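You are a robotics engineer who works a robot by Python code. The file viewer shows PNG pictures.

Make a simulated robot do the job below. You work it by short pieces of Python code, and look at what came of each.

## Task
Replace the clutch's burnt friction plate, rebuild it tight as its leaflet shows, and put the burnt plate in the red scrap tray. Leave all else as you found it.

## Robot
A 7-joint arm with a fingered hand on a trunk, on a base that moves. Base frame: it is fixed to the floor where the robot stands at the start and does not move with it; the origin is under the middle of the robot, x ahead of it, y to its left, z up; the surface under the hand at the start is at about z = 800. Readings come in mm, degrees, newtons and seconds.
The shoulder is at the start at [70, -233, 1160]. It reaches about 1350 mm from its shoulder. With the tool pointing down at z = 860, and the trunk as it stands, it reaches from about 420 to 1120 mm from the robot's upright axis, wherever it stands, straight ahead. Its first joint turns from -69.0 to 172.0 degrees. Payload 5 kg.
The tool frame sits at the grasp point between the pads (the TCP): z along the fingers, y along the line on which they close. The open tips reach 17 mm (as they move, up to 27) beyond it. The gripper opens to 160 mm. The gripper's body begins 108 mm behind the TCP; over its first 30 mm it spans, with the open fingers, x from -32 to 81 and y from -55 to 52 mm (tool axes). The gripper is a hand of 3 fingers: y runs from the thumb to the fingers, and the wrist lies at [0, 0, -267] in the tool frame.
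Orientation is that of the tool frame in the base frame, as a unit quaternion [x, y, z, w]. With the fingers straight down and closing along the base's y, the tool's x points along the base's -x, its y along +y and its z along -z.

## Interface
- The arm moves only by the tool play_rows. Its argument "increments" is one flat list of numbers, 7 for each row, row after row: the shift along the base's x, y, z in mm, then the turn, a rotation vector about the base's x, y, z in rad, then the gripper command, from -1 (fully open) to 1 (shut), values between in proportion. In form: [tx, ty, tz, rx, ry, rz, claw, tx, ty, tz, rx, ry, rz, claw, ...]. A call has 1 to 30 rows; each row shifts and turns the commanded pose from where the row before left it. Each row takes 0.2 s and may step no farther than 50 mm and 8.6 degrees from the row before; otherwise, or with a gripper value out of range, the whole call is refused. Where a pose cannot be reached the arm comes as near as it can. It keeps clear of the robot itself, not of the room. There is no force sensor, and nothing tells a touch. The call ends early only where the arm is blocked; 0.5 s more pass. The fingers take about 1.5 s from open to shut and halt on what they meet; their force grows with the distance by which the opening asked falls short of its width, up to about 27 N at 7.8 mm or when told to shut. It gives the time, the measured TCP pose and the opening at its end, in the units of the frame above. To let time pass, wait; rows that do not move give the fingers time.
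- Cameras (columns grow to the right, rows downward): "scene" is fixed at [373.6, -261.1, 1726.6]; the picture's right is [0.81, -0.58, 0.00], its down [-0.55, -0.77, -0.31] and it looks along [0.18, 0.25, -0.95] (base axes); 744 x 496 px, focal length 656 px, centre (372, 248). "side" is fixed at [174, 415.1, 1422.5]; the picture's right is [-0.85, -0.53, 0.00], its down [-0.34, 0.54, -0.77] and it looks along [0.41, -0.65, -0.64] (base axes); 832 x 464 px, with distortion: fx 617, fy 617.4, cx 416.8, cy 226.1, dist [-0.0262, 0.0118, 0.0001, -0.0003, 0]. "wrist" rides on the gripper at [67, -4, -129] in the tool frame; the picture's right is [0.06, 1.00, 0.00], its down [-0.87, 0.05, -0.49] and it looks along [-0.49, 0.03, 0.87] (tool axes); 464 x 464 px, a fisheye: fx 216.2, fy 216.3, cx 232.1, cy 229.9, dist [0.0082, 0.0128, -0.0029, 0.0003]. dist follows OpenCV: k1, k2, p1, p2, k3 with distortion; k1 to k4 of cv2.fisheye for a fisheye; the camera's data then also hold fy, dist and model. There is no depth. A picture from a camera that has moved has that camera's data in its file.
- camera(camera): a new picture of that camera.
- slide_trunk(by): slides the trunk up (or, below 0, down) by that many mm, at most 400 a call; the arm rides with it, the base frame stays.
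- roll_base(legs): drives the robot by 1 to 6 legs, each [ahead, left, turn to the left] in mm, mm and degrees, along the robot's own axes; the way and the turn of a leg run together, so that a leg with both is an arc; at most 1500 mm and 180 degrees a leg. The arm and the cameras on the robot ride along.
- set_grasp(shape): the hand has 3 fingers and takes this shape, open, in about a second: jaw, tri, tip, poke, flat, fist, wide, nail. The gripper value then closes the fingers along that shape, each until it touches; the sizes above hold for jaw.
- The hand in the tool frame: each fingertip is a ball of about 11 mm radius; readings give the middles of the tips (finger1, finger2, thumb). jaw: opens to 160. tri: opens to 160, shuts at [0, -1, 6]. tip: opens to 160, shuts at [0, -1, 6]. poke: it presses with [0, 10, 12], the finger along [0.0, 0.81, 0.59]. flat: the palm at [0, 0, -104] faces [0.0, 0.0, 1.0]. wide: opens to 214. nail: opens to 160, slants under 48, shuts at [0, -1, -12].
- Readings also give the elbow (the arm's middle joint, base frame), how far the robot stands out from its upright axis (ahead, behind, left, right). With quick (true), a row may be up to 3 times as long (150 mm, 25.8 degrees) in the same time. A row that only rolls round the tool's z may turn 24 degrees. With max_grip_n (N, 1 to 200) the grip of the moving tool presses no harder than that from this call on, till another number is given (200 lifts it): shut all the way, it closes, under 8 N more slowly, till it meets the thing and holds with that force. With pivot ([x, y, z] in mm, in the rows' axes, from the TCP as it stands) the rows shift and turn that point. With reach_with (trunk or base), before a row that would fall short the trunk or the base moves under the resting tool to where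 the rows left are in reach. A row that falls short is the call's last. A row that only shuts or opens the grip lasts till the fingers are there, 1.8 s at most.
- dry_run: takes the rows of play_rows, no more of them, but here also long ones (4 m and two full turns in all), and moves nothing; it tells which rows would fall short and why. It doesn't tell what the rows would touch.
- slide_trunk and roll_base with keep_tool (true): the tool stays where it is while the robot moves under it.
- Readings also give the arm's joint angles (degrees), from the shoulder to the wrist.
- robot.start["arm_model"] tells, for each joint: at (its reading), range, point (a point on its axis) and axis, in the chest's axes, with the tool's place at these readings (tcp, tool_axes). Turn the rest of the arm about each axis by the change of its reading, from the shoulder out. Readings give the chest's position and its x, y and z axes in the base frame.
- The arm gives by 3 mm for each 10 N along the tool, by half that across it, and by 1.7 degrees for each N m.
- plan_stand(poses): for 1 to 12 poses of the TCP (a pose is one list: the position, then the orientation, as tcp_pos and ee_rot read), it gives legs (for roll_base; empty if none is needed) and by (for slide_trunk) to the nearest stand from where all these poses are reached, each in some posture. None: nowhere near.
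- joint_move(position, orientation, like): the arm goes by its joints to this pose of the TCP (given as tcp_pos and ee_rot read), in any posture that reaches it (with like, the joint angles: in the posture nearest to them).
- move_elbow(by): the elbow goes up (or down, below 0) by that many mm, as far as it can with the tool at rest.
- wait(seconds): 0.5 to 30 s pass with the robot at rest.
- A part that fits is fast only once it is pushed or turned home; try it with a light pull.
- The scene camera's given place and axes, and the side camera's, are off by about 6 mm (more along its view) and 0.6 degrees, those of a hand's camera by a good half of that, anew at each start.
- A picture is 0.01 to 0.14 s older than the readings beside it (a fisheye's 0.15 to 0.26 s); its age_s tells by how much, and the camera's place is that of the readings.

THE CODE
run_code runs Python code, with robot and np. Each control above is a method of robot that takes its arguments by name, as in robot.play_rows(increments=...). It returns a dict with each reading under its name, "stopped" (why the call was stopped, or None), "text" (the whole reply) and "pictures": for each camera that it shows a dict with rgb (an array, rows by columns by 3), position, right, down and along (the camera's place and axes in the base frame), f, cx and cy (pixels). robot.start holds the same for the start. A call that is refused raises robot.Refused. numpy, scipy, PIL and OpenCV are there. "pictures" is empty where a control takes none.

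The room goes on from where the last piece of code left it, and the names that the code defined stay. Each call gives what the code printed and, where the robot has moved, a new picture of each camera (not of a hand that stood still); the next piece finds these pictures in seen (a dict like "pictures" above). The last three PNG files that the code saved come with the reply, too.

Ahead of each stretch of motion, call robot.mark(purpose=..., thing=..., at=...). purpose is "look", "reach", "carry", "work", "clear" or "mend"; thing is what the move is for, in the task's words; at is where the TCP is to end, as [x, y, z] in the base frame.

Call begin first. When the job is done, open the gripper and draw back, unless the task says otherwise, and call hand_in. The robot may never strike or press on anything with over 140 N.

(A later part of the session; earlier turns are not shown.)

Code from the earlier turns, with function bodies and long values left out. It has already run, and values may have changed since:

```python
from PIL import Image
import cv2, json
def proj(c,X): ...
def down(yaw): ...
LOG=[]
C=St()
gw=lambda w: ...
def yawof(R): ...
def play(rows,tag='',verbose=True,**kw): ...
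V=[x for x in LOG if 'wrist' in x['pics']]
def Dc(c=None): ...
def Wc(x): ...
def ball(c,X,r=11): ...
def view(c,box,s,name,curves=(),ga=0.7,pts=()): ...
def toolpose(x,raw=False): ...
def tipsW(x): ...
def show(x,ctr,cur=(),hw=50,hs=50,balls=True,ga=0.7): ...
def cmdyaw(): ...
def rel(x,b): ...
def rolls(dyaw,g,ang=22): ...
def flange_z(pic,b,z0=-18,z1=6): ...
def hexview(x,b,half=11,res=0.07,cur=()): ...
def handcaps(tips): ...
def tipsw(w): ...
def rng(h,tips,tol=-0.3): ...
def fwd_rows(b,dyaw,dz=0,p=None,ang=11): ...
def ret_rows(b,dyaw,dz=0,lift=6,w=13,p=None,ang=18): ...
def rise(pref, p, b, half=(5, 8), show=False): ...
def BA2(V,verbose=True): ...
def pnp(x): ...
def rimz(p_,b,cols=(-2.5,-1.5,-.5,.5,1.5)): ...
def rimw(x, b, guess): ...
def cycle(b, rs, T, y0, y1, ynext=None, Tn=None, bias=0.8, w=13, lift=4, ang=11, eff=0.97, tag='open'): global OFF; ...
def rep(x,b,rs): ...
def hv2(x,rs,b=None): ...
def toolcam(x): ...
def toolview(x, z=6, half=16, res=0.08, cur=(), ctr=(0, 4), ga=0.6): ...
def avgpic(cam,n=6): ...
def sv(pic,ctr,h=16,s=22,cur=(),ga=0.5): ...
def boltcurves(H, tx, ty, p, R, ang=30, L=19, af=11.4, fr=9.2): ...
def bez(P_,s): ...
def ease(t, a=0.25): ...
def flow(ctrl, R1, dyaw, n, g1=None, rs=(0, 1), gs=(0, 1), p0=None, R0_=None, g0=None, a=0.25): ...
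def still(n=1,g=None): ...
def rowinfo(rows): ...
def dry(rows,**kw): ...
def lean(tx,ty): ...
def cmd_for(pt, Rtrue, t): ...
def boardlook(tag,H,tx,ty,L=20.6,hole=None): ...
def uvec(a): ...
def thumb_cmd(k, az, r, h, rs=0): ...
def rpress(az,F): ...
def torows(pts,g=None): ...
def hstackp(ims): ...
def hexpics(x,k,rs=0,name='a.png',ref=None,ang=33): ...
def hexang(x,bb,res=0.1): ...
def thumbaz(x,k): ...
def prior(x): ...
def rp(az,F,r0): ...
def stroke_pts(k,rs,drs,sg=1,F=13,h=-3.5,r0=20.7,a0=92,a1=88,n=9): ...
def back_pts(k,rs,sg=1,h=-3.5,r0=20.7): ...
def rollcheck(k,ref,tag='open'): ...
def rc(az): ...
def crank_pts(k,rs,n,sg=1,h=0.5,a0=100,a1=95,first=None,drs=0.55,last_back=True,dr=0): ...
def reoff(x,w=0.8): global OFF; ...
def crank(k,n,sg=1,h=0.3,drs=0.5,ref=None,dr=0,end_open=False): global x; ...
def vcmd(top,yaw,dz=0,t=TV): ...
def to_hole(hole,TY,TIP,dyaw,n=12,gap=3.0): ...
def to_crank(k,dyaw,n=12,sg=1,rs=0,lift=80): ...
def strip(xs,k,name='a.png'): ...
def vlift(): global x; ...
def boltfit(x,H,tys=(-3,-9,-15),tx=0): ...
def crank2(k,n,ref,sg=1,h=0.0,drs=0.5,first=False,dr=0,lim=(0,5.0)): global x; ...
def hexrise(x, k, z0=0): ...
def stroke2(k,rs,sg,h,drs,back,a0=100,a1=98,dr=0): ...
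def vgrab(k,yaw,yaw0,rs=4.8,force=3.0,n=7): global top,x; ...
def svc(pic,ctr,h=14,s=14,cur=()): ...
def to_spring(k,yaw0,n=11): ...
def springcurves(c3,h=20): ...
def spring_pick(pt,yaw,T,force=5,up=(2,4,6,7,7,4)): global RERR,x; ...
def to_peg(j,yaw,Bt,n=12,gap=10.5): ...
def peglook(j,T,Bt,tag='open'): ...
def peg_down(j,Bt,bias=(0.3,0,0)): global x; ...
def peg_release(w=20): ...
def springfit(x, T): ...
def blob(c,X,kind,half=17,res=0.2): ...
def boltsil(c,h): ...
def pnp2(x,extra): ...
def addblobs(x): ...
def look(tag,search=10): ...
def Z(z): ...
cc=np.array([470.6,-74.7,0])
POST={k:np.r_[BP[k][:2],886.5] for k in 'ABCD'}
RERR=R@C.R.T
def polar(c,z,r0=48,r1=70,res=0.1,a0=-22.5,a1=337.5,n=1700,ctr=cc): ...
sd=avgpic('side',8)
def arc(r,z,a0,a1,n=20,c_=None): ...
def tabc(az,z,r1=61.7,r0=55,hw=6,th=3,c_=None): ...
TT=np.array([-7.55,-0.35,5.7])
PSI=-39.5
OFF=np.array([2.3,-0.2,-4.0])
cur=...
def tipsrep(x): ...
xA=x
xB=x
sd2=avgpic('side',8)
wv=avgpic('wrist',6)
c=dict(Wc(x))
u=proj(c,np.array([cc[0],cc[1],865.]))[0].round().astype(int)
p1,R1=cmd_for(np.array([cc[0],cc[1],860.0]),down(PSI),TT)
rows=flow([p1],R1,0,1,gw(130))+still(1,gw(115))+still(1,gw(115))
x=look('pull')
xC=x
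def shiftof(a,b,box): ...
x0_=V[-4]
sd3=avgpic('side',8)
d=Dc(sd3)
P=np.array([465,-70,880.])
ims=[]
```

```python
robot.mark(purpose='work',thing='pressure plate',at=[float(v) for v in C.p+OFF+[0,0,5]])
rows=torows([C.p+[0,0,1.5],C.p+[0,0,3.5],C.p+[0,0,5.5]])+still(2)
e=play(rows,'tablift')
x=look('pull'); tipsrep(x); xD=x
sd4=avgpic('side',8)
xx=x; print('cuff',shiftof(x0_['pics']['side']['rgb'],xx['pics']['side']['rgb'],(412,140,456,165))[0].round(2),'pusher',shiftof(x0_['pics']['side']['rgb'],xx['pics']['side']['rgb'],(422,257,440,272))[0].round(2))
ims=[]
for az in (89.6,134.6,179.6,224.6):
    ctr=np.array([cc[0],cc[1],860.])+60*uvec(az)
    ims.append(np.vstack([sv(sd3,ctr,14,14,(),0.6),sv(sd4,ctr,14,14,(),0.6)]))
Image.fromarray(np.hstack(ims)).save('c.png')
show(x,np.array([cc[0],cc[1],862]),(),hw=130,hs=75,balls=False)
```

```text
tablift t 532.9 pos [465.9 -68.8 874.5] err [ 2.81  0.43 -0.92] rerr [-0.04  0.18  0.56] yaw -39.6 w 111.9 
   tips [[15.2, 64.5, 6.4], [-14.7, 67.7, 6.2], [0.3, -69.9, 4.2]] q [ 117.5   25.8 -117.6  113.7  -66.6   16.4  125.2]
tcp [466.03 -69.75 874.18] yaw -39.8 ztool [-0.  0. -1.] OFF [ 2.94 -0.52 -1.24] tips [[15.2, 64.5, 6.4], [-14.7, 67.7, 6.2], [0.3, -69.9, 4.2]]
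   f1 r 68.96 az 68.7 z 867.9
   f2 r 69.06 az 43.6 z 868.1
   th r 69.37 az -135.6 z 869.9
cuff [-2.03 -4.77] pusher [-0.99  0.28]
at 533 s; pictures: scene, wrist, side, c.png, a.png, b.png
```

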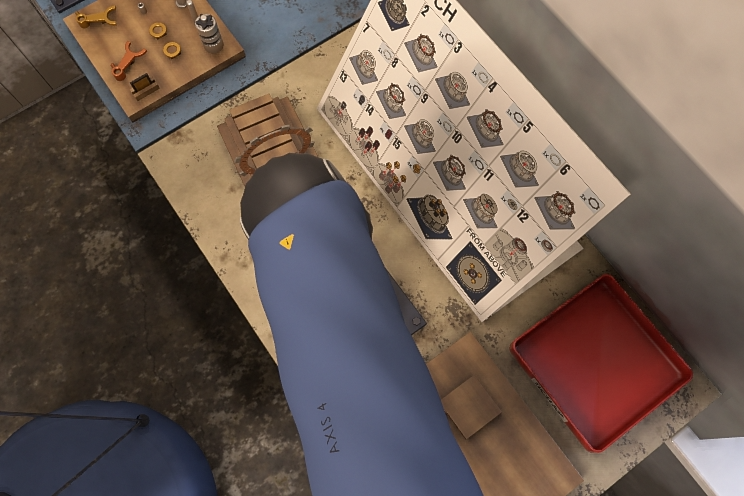

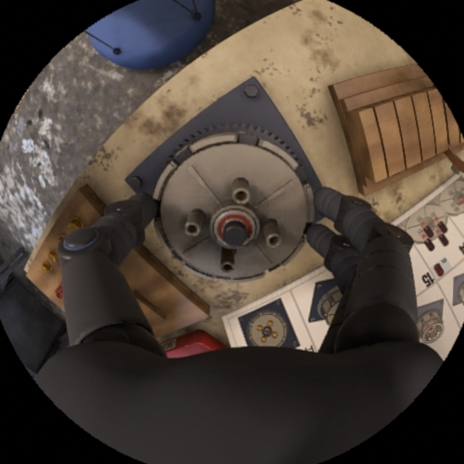

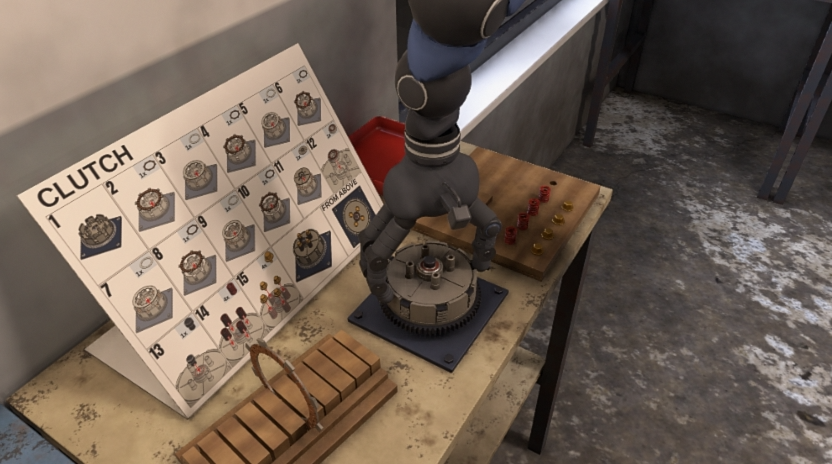

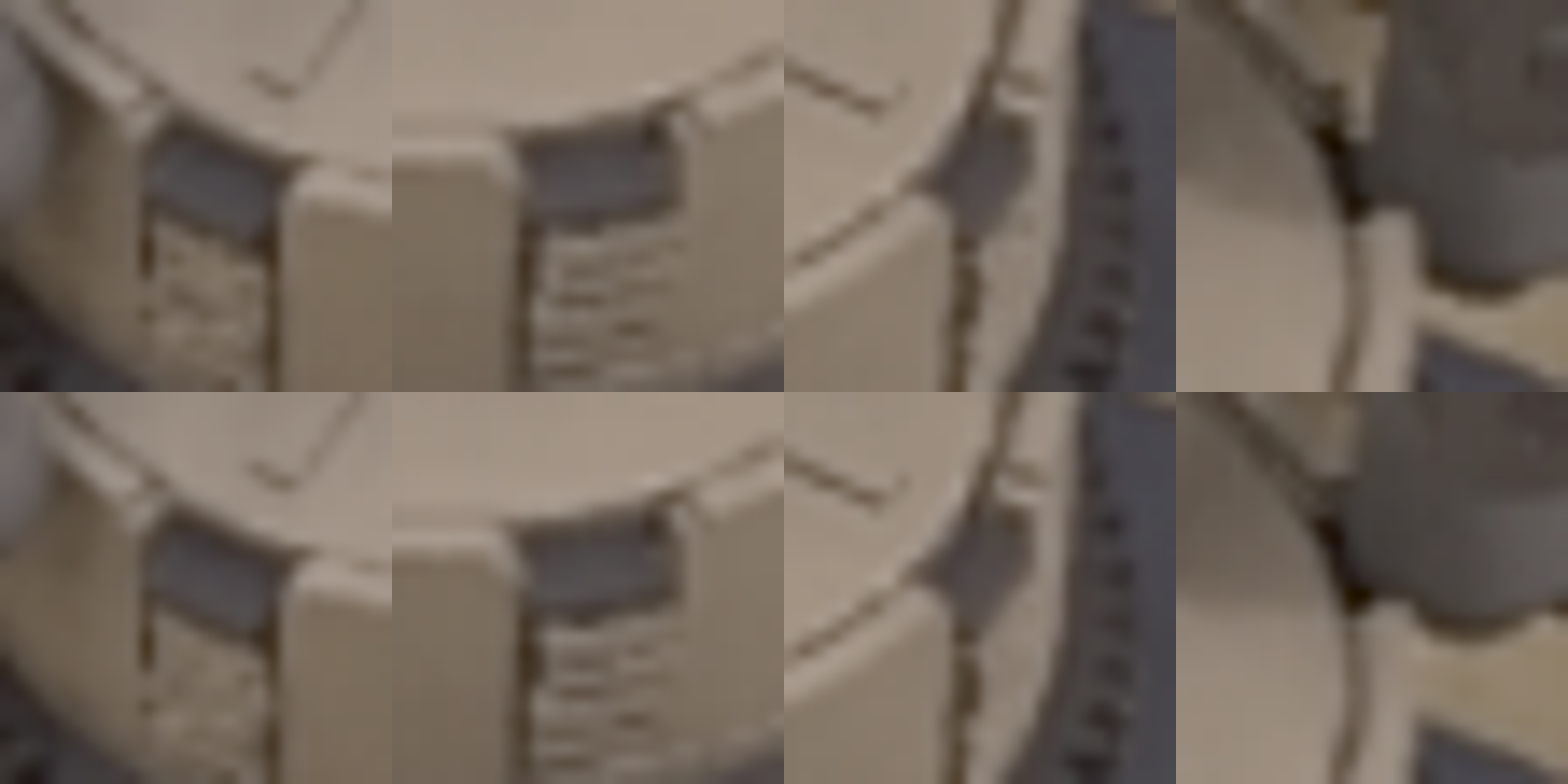

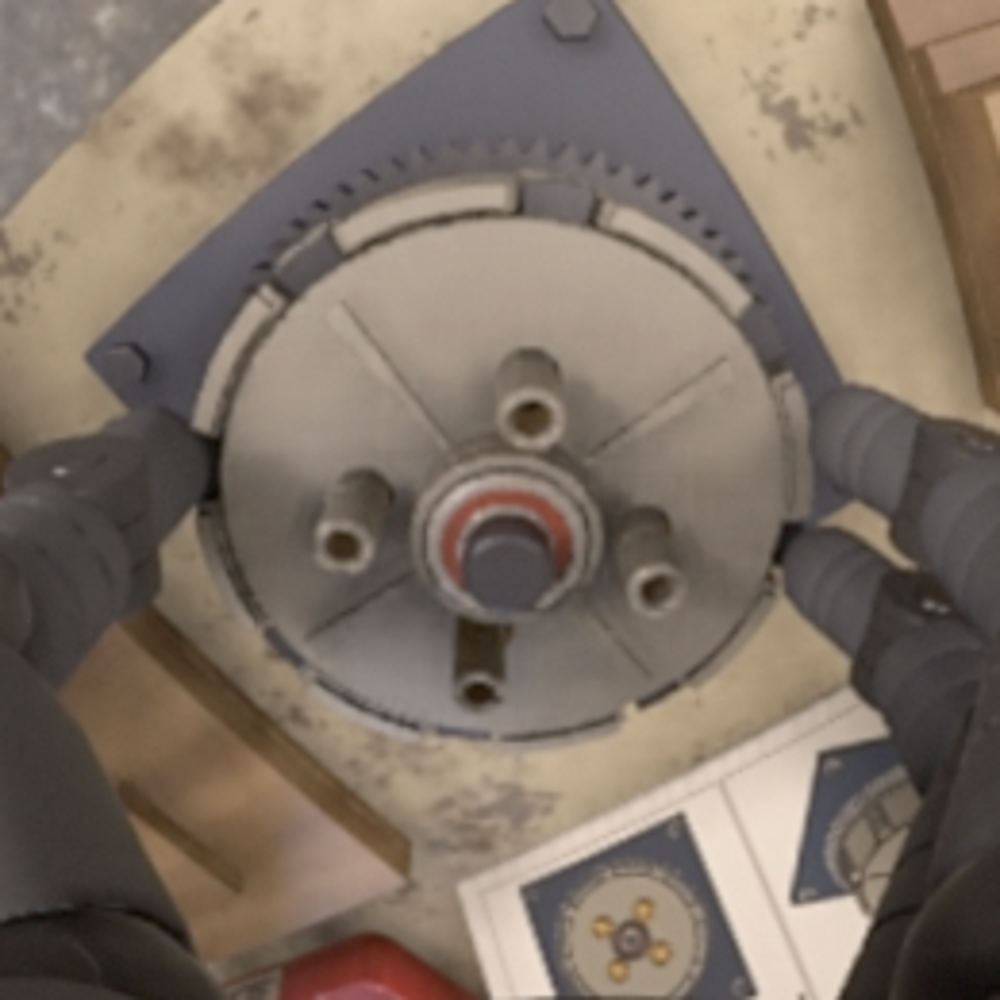

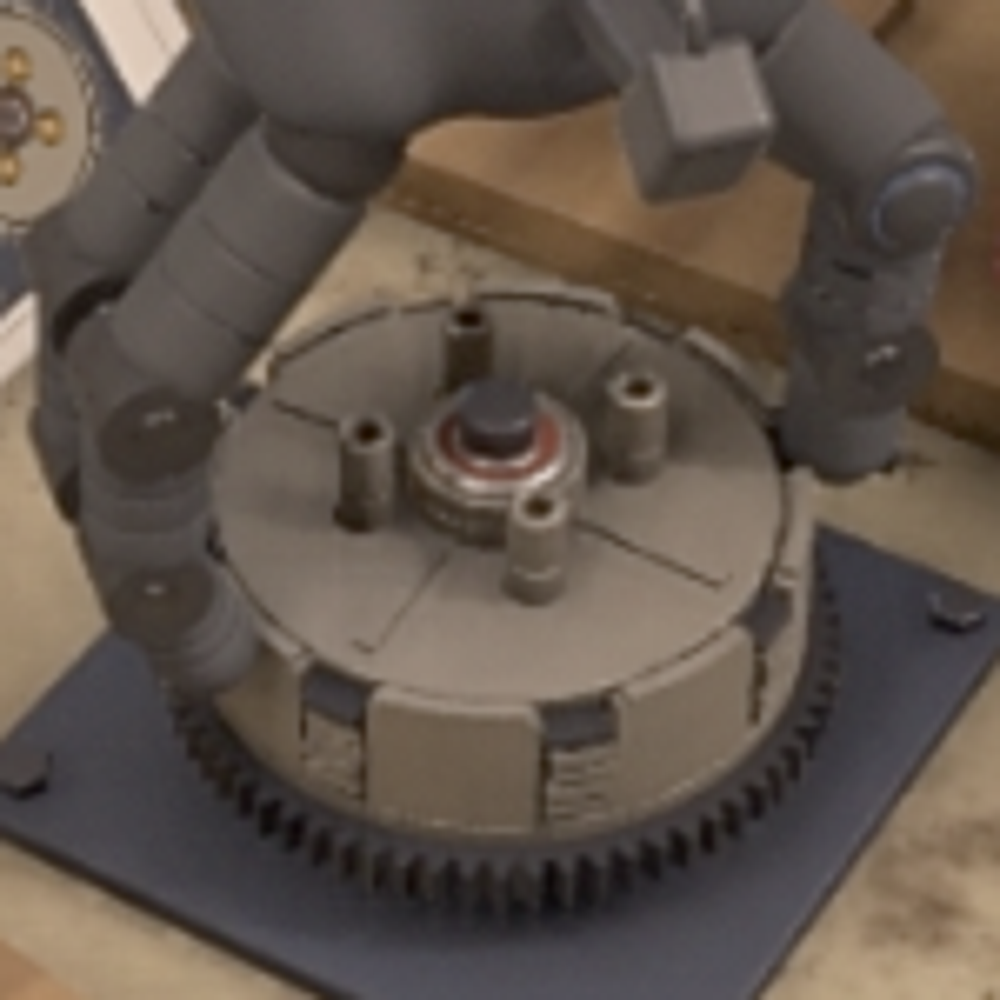

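```python
seen_=set()
for i,e in enumerate(LOG):
    key=(tuple(e['pos']),e['w'])
    if key in seen_ or e['tag'] in ('open','pull','mov'): continue
    seen_.add(key)
    if i<40 or i>len(LOG)-30: print(i,e['tag'],e['pos'],'yaw %.0f'%yawof(e['R']),'w',e['w'],e['tips'].tolist(), (e['pos']-e['cp']).round(1) if 'cp' in e else '')
print(robot.start['text'][:3000])
```

```text
0 start [ 695.5  -14.  1085.1] yaw -0 w 159.8 [[15.0, 90.3, 7.3], [-14.5, 89.8, 6.6], [-0.4, -92.0, 5.2]] 
1 back [ 472.5  -13.3 1083.6] yaw 0 w 159.8 [[15.0, 90.3, 7.3], [-14.5, 89.8, 6.6], [-0.4, -92.0, 5.2]] 
2 appr1 [448.6 -55.9 976.8] yaw -80 w 30.6 [[15.3, 23.6, 6.0], [-14.6, 24.0, 5.7], [0.4, -27.2, 4.4]] [1.6 2.1 1.8]
4 appr2 [450.6 -55.4 925.1] yaw -80 w 57.2 [[15.1, 33.1, 6.8], [-15.5, 33.0, 7.7], [-0.4, -47.8, 5.2]] [-0.4  2.6  0.1]
7 appr2c [450.2 -55.3 925.3] yaw -80 w 17.5 [[14.6, 14.2, 5.5], [-15.2, 15.3, 5.2], [0.1, -20.1, 4.2]] [-0.8  2.7  0.3]
8 pre1 [449.4 -58.3 906.5] yaw -57 w 14.7 [[15.7, 17.4, 6.1], [-14.7, 16.8, 6.7], [0.0, -19.4, 4.3]] [0.8 2.1 3.3]
11 shut1 [446.3 -59.5 906.1] yaw -57 w 5.2 [[15.7, 4.2, 1.4], [-15.2, 5.3, 2.7], [0.4, -5.8, 0.8]] [-2.3  0.9  3.9]
13 up [448.1 -59.1 934.5] yaw -57 w 39.2 [[14.8, 30.2, 6.7], [-15.5, 28.9, 5.8], [-0.3, -30.9, 5.1]] [-0.5  1.3  0.3]
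14 pre2 [448.5 -47.6 918.3] yaw -82 w 15.7 [[14.7, 12.7, 4.8], [-15.7, 13.1, 4.2], [-0.3, -16.8, 2.5]] [-2.7  2.1  2.2]
17 pre3 [450.2 -48.5 902.6] yaw -82 w 14.1 [[15.1, 16.9, 6.3], [-15.1, 14.5, 4.6], [0.2, -18.9, 5.1]] [-1.7  1.2  3. ]
19 pre4 [447.1 -49.4 900.5] yaw -45 w 14.7 [[15.1, 16.9, 6.3], [-15.7, 17.8, 6.3], [0.2, -18.9, 5.1]] [-0.2  2.6  1.5]
21 shut2 [447.  -49.4 900.6] yaw -45 w 7.4 [[15.1, 9.3, 6.3], [-15.1, 16.2, 6.8], [-0.9, -18.5, 4.9]] [-0.3  2.6  1.6]
23 turn1 [443.8 -56.8 901.6] yaw 10 w 6.8 [[15.1, 6.8, 5.5], [-15.3, 13.5, 6.2], [-0.1, -13.9, 3.2]] [-1.3  1.9  1.8]
25 turn1b [446.  -61.8 901.3] yaw 37 w 5.6 [[15.1, 6.8, 5.5], [-15.1, 14.3, 6.0], [-0.3, -13.3, 4.2]] [-0.4  0.3  1.2]
29 fwd [445.7 -61.  903.1] yaw 40 w 4.5 [[15.0, 1.6, 2.3], [-15.3, 14.0, 5.6], [0.6, -12.7, 4.4]] [-1.   1.4  2.6]
33 fwd [445.7 -60.5 902.6] yaw 40 w 2.0 [[14.7, 7.6, 4.9], [-15.1, 14.2, 6.4], [-0.2, -11.7, 5.2]] [-1.   1.9  1.7]
37 fwd [444.6 -60.4 904.9] yaw 43 w 6.1 [[15.4, 7.2, 5.5], [-14.7, 11.9, 4.5], [0.2, -13.6, 4.1]] [-2.2  2.2  3.8]
373 shut [491.5 -99.2 890.5] yaw -66 w 6.6 [[14.9, 13.9, 7.9], [-14.9, 8.6, 6.3], [0.5, -18.5, 4.8]] [ 0.3  0.2 -4.1]
375 up [494.3 -99.9 920.9] yaw -66 w 6.6 [[14.9, 13.9, 7.9], [-14.9, 8.6, 6.3], [0.5, -18.5, 4.8]] [ 3.1 -0.5 -3.7]
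377 over peg [ 429.4 -241.2  857.6] yaw -66 w 7.3 [[14.4, 14.6, 6.4], [-14.9, 6.7, 4.8], [0.8, -17.0, 5.1]] [ 0.7 -0.1 -3.4]
379 on peg [ 431.7 -241.9  842.8] yaw -66 w 6.7 [[15.2, 12.7, 5.4], [-14.9, 6.7, 4.8], [-0.2, -16.6, 4.6]] [ 2.   0.2 -4.4]
381 off [ 431.7 -241.7  860.6] yaw -66 w 21.3 [[15.3, 20.4, 5.6], [-15.2, 20.4, 5.5], [0.3, -21.4, 4.2]] [ 2.   0.4 -5.6]
382 over boss [469.9 -65.9 906.5] yaw -66 w 41.8 [[15.0, 31.3, 6.4], [-14.9, 31.1, 5.6], [0.4, -31.6, 5.4]] [ 3.1  0.2 -5.7]
384 down [466.3 -64.3 886.5] yaw -66 w 42.1 [[15.0, 31.3, 6.4], [-14.9, 31.1, 5.6], [0.4, -31.6, 5.4]] [ 2.3  0.8 -4.7]
386 adj [466.9 -66.9 886.3] yaw -66 w 42.1 [[15.0, 31.3, 6.4], [-14.9, 31.1, 5.6], [0.4, -31.6, 5.4]] [ 1.9 -0.4 -3.9]
387 shut [467.5 -65.6 886.3] yaw -66 w 21.8 [[14.6, 4.9, 3.8], [-15.4, 24.4, 5.3], [-0.2, -24.3, 3.5]] [ 2.5  0.9 -3.9]
389 up [466.3 -67.  894.6] yaw -66 w 12.0 [[13.8, 3.7, 5.0], [-14.8, 17.6, 5.4], [0.1, -17.2, 3.3]] [ 1.3 -0.5 -3.6]
392 tabpre [463.3 -69.4 868.3] yaw -39 w 139.2 [[15.1, 80.0, 7.3], [-15.2, 80.3, 6.8], [0.1, -80.0, 4.7]] [ 0.6  0.  -4. ]
394 tabpinch [465.5 -68.9 872.9] yaw -40 w 106.5 [[14.5, 63.5, 7.7], [-15.2, 64.4, 6.2], [0.1, -65.8, 3.6]] [2.3 0.3 1. ]
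396 tabopen [464.7 -69.1 866.7] yaw -40 w 129.0 [[15.2, 74.2, 6.9], [-14.7, 76.3, 5.6], [0.8, -77.1, 5.0]] [ 1.5  0.1 -5.2]
398 tabpinch2 [465.1 -69.6 866.3] yaw -40 w 116.0 [[14.4, 66.5, 5.0], [-14.7, 68.5, 5.3], [0.0, -71.5, 4.8]] [ 2.  -0.4 -3.6]
400 tablift [465.9 -68.8 874.5] yaw -40 w 111.9 [[15.2, 64.5, 6.4], [-14.7, 67.7, 6.2], [0.3, -69.9, 4.2]] [ 2.8  0.4 -0.9]
time_s: 0.0
tcp_pos: [695.5, -14.0, 1085.1]
ee_rot: [0.001, 1.0, 0.0, 0.0]
width: 159.8
shape: jaw
fingertips: [[15.0, 90.3, 7.3], [-14.5, 89.8, 6.6], [-0.4, -92.0, 5.2]]
joint angles: [124.5, 22.0, -102.1, 104.3, -83.7, 30.9, 80.5]
elbow: [514.7, -410.4, 1455.4]
trunk travel left (down, up): [-550.0, 390.0]
robot x, y, heading: [0.7, -1.8, -0.1]
stands out: [751.0, 280.0, 280.0, 494.0]
chest position: [5.6, -3.6, 1159.9]
chest axes: [[1.0, 0.0, -0.0045], [0.0, 1.0, 0.0026], [0.0045, -0.0026, 1.0]]
at 533 s; pictures: none, as the robot has not moved
```

```python
robot.mark(purpose='mend',thing='pressure plate',at=[float(v) for v in C.p+OFF])
e=play(still(1,gw(132))+still(1,gw(132)),'tabopen2')
x=look('open'); tipsrep(x); xE=x
xx=x; print('cuff',shiftof(x0_['pics']['side']['rgb'],xx['pics']['side']['rgb'],(412,140,456,165))[0].round(2),'pusher',shiftof(x0_['pics']['side']['rgb'],xx['pics']['side']['rgb'],(422,257,440,272))[0].round(2))
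```

```text
tabopen2 t 538.2 pos [465.3 -69.8 870.6] err [ 2.21 -0.57 -4.82] rerr [0.06 0.14 0.56] yaw -39.6 w 127.8 
   tips [[15.7, 76.5, 6.5], [-15.2, 75.3, 5.6], [0.2, -77.5, 5.1]] q [ 117.3   25.9 -117.7  113.9  -66.4   16.1  125.2]
tcp [465.92 -70.02 871.21] yaw -39.7 ztool [-0.    0.01 -1.  ] OFF [ 2.84 -0.79 -4.21] tips [[15.7, 76.5, 6.5], [-15.2, 75.3, 5.6], [0.2, -77.5, 5.1]]
   f1 r 80.30 az 66.5 z 865.0
   f2 r 76.42 az 43.9 z 865.8
   th r 77.17 az -134.7 z 865.8
cuff [-1.56 -2.75] pusher [-1.02  0.28]
at 538 s; pictures: scene, wrist, side
```

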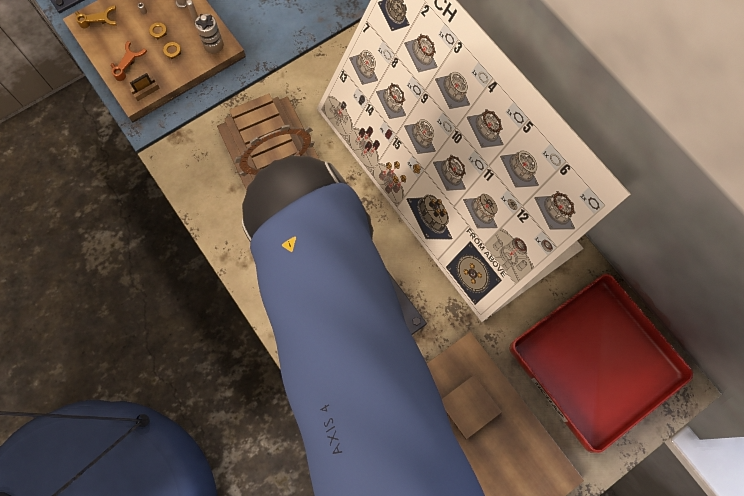

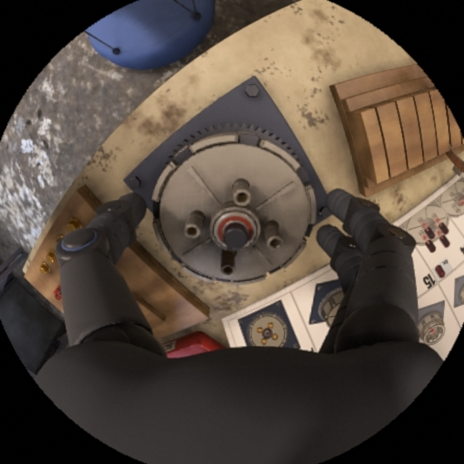

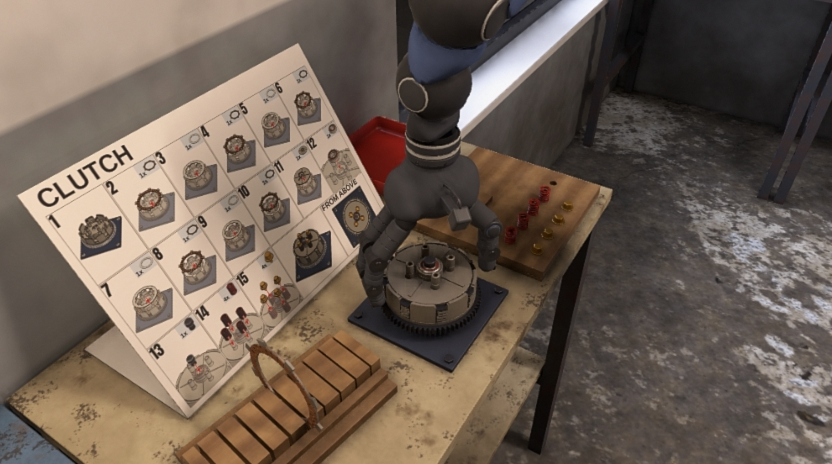

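```python
reoff(x)
for yw in (-90,-87,90):
    p1,R1=cmd_for(np.array([cc[0],cc[1],915.]),down(yw),(0,0,0))
    rows=torows([C.p+[0,0,20]])+flow([p1],R1,yw-yawof(RERR@C.R),8 if yw<0 else 16,p0=C.p+[0,0,20])
    rows+=[[0,0,-25,0,0,0,C.g],[0,0,-25,0,0,0,C.g]]
    print(yw); dry(rows)
print(robot.start['arm_model'])
```

```text
-90
every row is in reach
fingertips at the last pose, as now bent (base frame): [[545.0, -59.0, 860.0], [545.0, -89.0, 859.0], [391.0, -74.0, 860.0]]
-87
every row is in reach
fingertips at the last pose, as now bent (base frame): [[544.0, -55.0, 860.0], [546.0, -85.0, 859.0], [392.0, -78.0, 860.0]]
90
every row is in reach
fingertips at the last pose, as now bent (base frame): [[394.0, -89.0, 859.0], [394.0, -59.0, 859.0], [548.0, -74.0, 860.0]]
{'at': [124.47, 22.04, -102.08, 104.25, -83.71, 30.93, 80.5], 'range': [[-66.0, 170.0], [-23.0, 147.0], [-147.0, 147.0], [2.0, 144.0], [-84.0, 84.0], [-115.0, 115.0], [-172.0, 172.0]], 'point': [[64.8, -142.2, 1.2], [64.8, -230.2, 1.4], [193.1, -293.1, 90.6], [508.5, -405.9, 299.8], [633.6, 0.6, 278.5], [682.0, -7.8, 198.1], [682.5, -8.1, 143.1]], 'axis': [[0.0, -1.0, 0.0026], [0.5697, -0.0022, -0.8219], [0.7618, -0.3738, 0.529], [-0.4925, 0.1962, 0.8479], [0.842, -0.1391, 0.5213], [0.1649, 0.9863, -0.0033], [0.008, -0.0046, -1.0]], 'slides': [False, False, False, False, False, False, False], 'tcp': [684.1, -9.0, -68.6], 'tool_axes': [[-1.0, -0.0001, -0.008], [-0.0001, 1.0, -0.0046], [0.008, -0.0046, -1.0]]}
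at 538 s; pictures: scene, wrist, side
```

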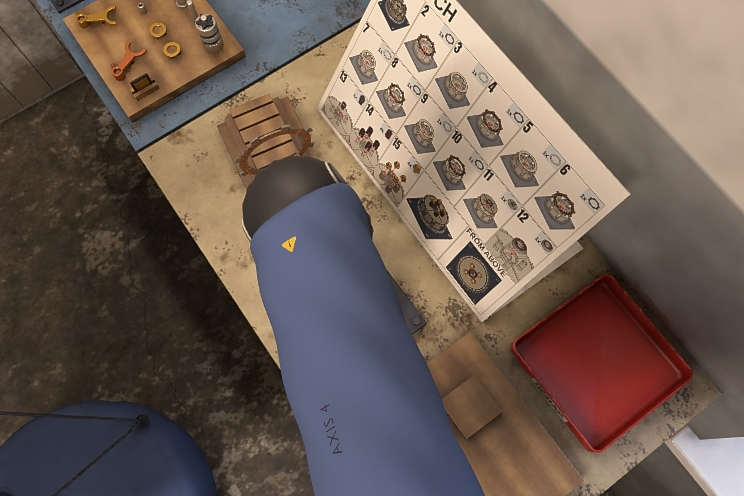

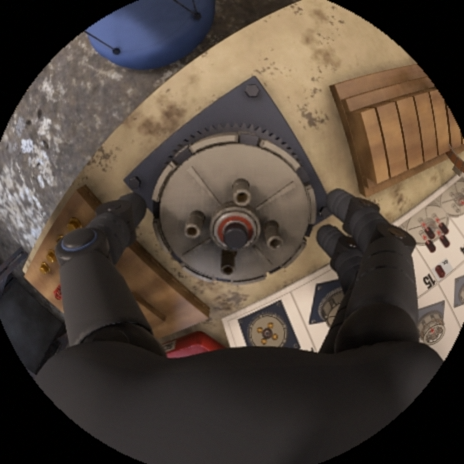

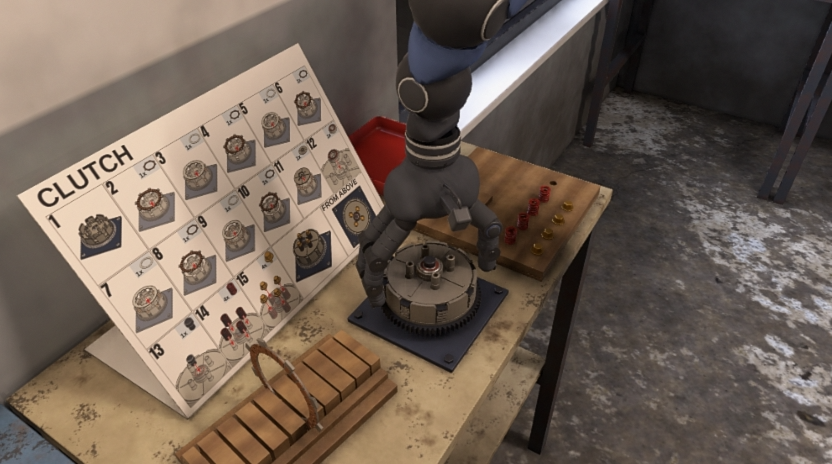

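```python
p1,R1=cmd_for(np.array([cc[0],cc[1],910.]),down(-90),(0,0,0))
robot.mark(purpose='reach',thing='pressure plate',at=[float(v) for v in p1+OFF])
r=robot.set_grasp(shape='nail'); C.g=-1; C.r=r; print(r['fingertips'],r['width'])
rows=flow([C.p+[0,0,32],p1],R1,-90-yawof(RERR@C.R),8,gw(44),gs=(0.2,1.0))+still(3,gw(44))
rowinfo(rows)
e=play(rows,'nailpre',max_grip_n=200)
x=look('mov'); tipsrep(x)
show(x,np.array([cc[0],cc[1],895]),(),hw=100,hs=60)
```

```text
[[15.4, 90.5, 6.3], [-15.2, 90.0, 5.7], [1.0, -90.3, 4.4]] 159.1
11 rows, max step 6.7 mm, 7.4 deg
nailpre t 541.8 pos [468.9 -74.8 909.4] err [ 0.95 -0.81 -4.81] rerr [0.21 0.03 0.85] yaw -89.8 w 50.4 
   tips [[15.3, 33.1, -10.5], [-15.3, 33.4, -11.3], [0.2, -34.9, -10.1]] q [ 114.8   28.6 -109.2  112.9  -74.9   17.   173. ]
tcp [469.47 -75.04 910.34] yaw -89.9 ztool [ 0.    0.01 -1.  ] OFF [ 1.52 -1.05 -3.87] tips [[15.3, 33.1, -10.5], [-15.3, 33.4, -11.3], [0.2, -34.9, -10.1]]
   f1 r 35.23 az 25.1 z 921.1
   f2 r 35.88 az -25.9 z 921.6
   th r 36.06 az -179.5 z 920.3
at 542 s; pictures: scene, wrist, side, a.png, b.png
```

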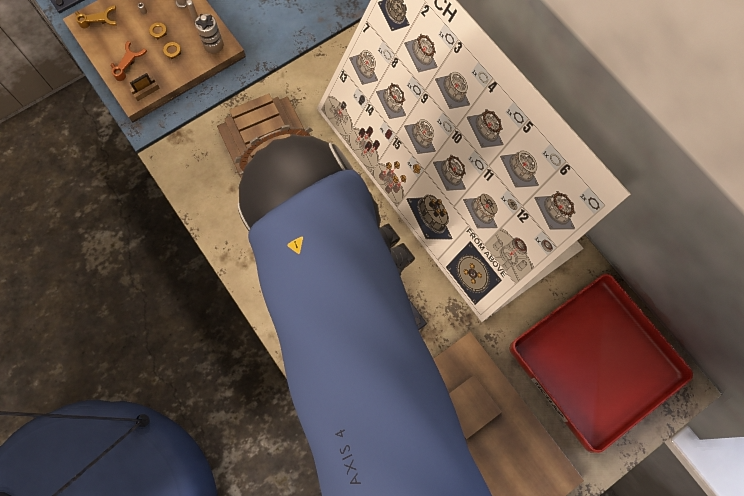

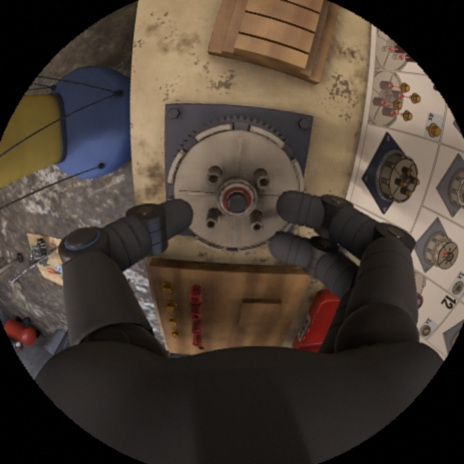

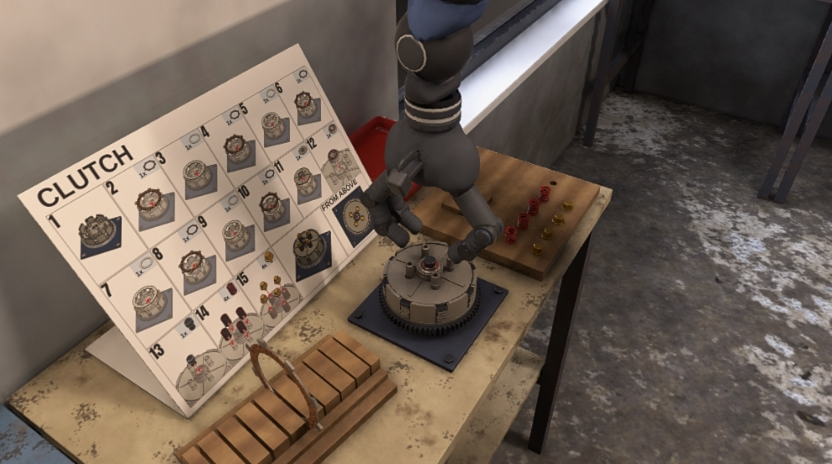

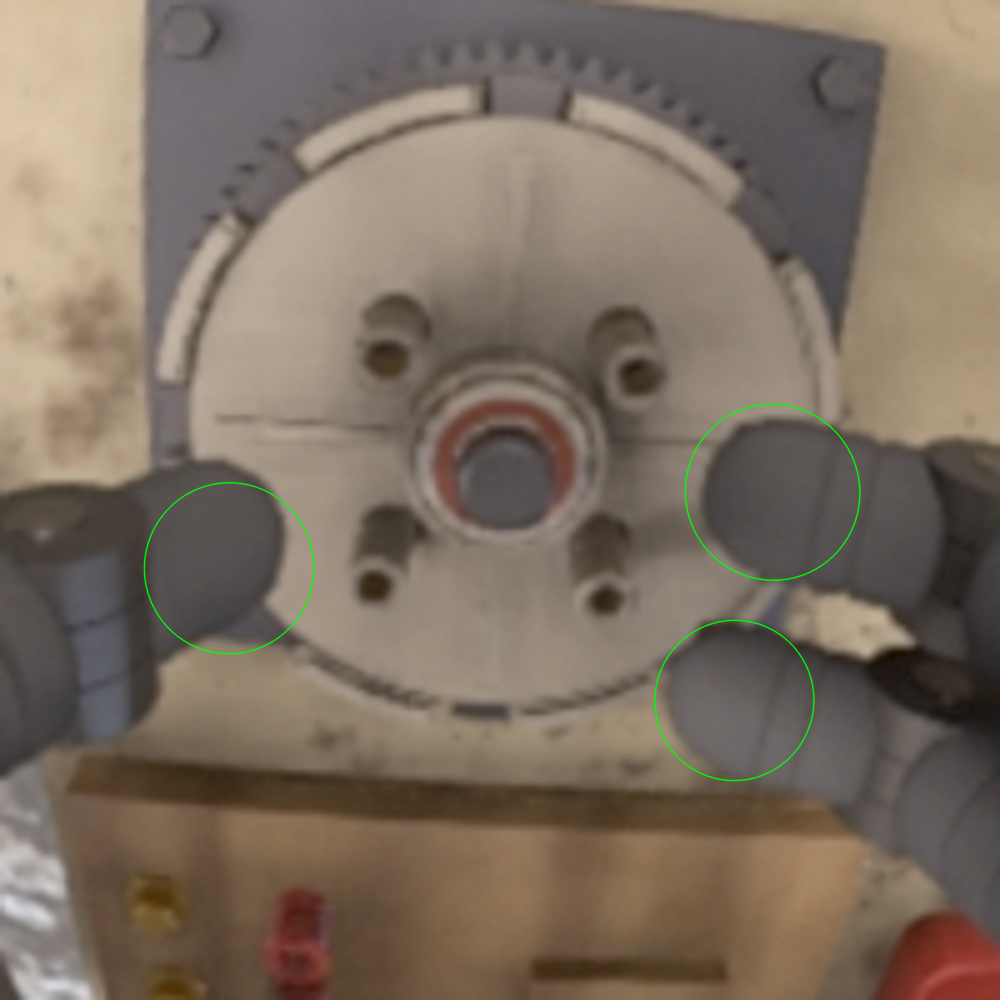

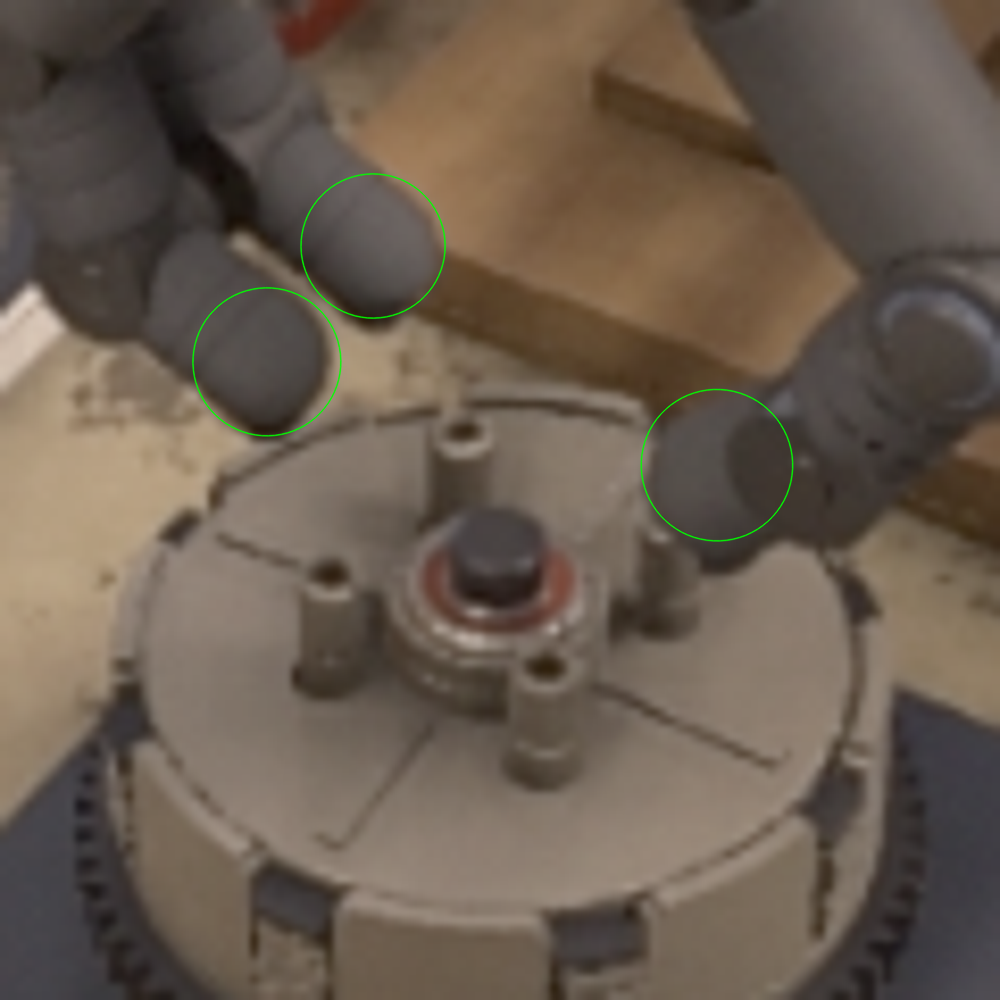

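```python
xN=x; sdN=avgpic('side',10); T=tipsW(x); p,R=toolpose(x)
def toolgrid(p,R,t,xs=(0,),ys=(-10,-5,0,5,10),zs=(0,5,10,15)):
    cu=[]
    for xo in xs:
        for yo in ys: cu.append((np.array([p+R@(t+[xo,yo,zs[0]]),p+R@(t+[xo,yo,zs[-1]])]),(0,255,255)))
        for zo in zs: cu.append((np.array([p+R@(t+[xo,ys[0],zo]),p+R@(t+[xo,ys[-1],zo])]),(0,255,255)))
    return cu
ims=[]
for i in range(3):
    ims.append(np.vstack([sv(sdN,T[i],20,13,(),0.42),sv(sdN,T[i],20,13,toolgrid(p,R,x['tips'][i]),0.42)]))
Image.fromarray(np.hstack(ims)).save('a.png')
wv=avgpic('wrist',6); c=dict(Wc(x)); c['rgb']=wv['rgb']
u=proj(c,T.mean(0))[0].round().astype(int)
view(c,(u[0]-130,u[1]-60,u[0]+110,u[1]+60),6,'b.png',[ball(c,t) for t in T],0.45)
```

```text
at 542 s; pictures: a.png, b.png
```

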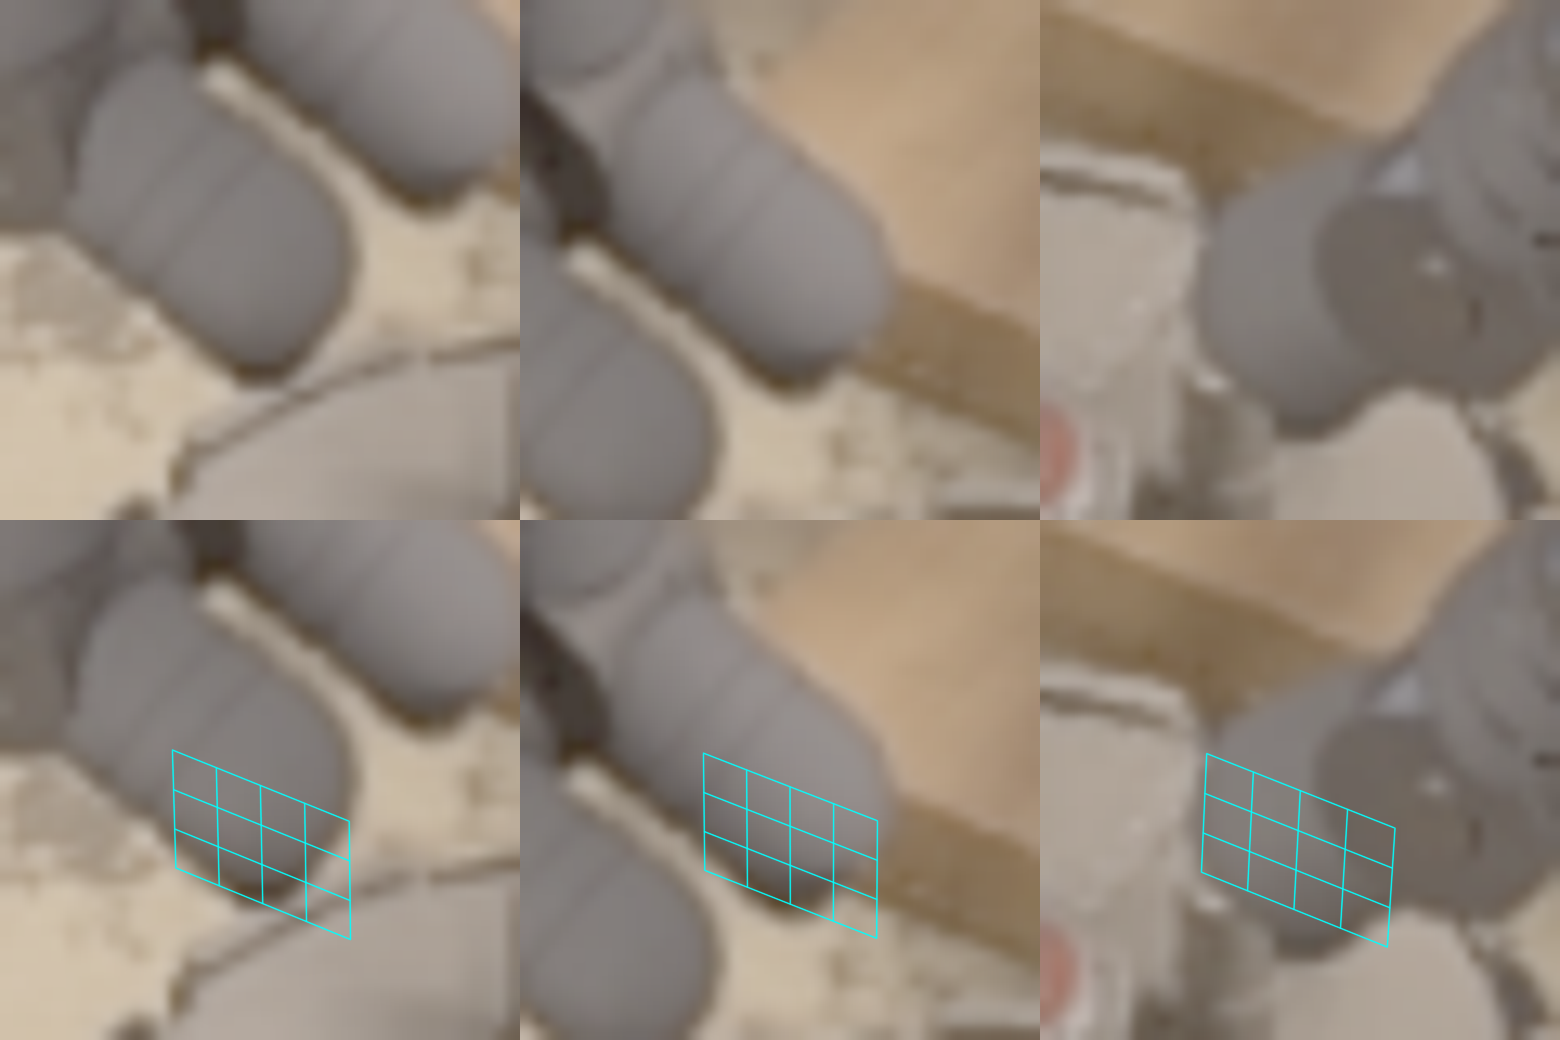

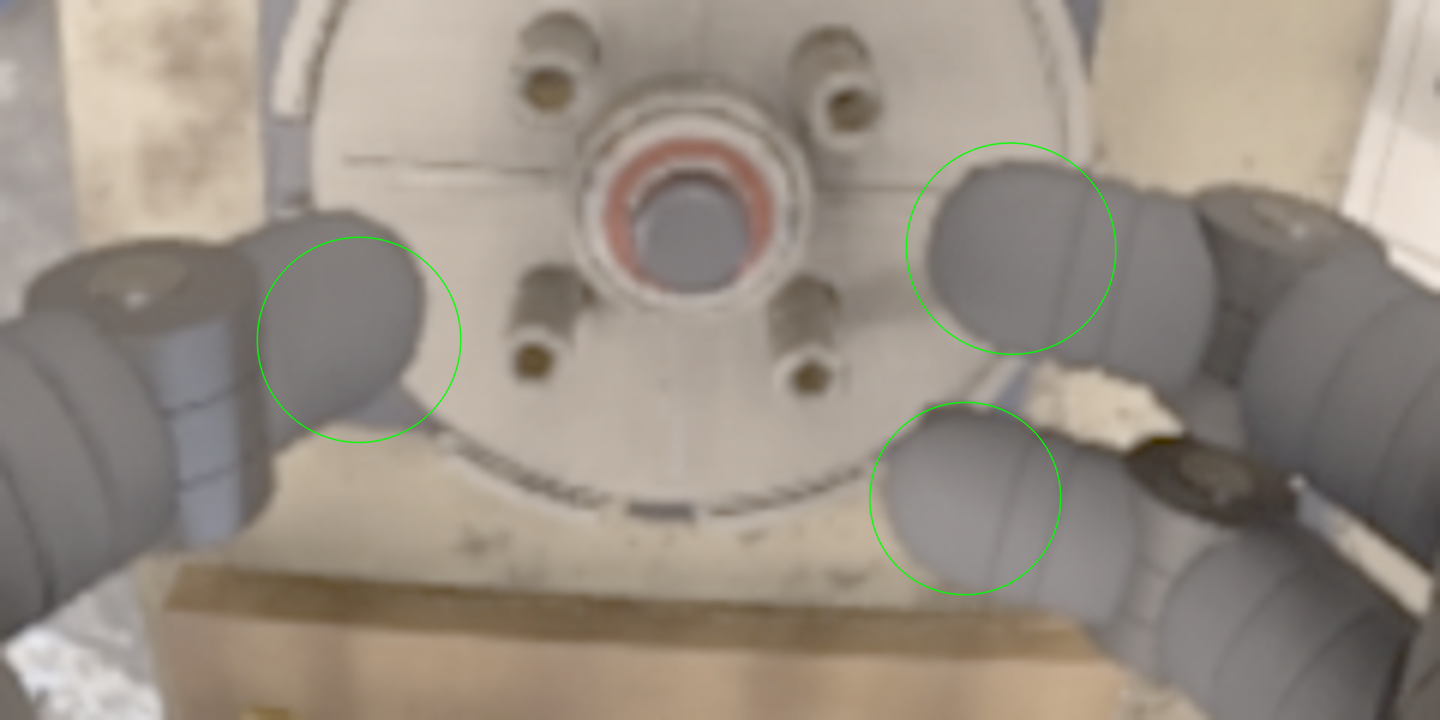

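```python
reoff(x)
TB=np.array([-8.5,-0.9,0.]); YB=-64
p1,R1=cmd_for(np.array([cc[0],cc[1],890.]),down(YB),TB)
robot.mark(purpose='reach',thing='pressure plate',at=[float(v) for v in p1+OFF])
rows=flow([p1+[0,0,10],p1],R1,YB-yawof(RERR@C.R),5,gw(38),rs=(0,0.8))+still(2,gw(38))
rowinfo(rows)
e=play(rows,'nailpre2')
x=look('mov'); tipsrep(x); xN2=x
sdN=avgpic('side',10); T=tipsW(x); p,R=toolpose(x)
ims=[]
for i in (0,2):
    ims.append(np.vstack([sv(sdN,T[i],24,14,(),0.42),sv(sdN,T[i],24,14,toolgrid(p,R,x['tips'][i]),0.42)]))
Image.fromarray(np.hstack(ims)).save('a.png')
wv=avgpic('wrist',6); c=dict(Wc(x)); c['rgb']=wv['rgb']
u=proj(c,T.mean(0))[0].round().astype(int)
view(c,(u[0]-130,u[1]-60,u[0]+110,u[1]+60),6,'b.png',[ball(c,t) for t in T],0.45)
for k in 'ABCD': print(k,rel(x,np.r_[POST[k][:2],886.5]).round(1))
print(rel(x,np.r_[cc[:2],877.7]).round(1))
```

```text
7 rows, max step 6.0 mm, 7.6 deg
nailpre2 t 543.3 pos [466.4 -66.2 889.9] err [ 0.46 -0.52 -4.04] rerr [-0.16 -0.05  0.93] yaw -63.8 w 37.8 
   tips [[14.6, 28.6, -11.7], [-15.5, 29.0, -10.7], [-0.2, -31.0, -13.1]] q [ 116.9   26.3 -114.5  113.2  -69.7   17.   148.8]
tcp [467.99 -66.54 889.93] yaw -63.8 ztool [ 0. -0. -1.] OFF [ 2.06 -0.86 -4.01] tips [[14.6, 28.6, -11.7], [-15.5, 29.0, -10.7], [-0.2, -31.0, -13.1]]
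   f1 r 37.73 az 63.9 z 901.7
   f2 r 31.05 az 13.1 z 900.7
   th r 30.88 az -169.3 z 903.0
A [ 0.  24.1  3.5]
B [16.9 -9.6  3.4]
C [-33.7   7.1   3.5]
D [-17.1 -26.7   3.4]
[-8.5 -1.3 12.2]
at 543 s; pictures: scene, wrist, side, a.png, b.png
```

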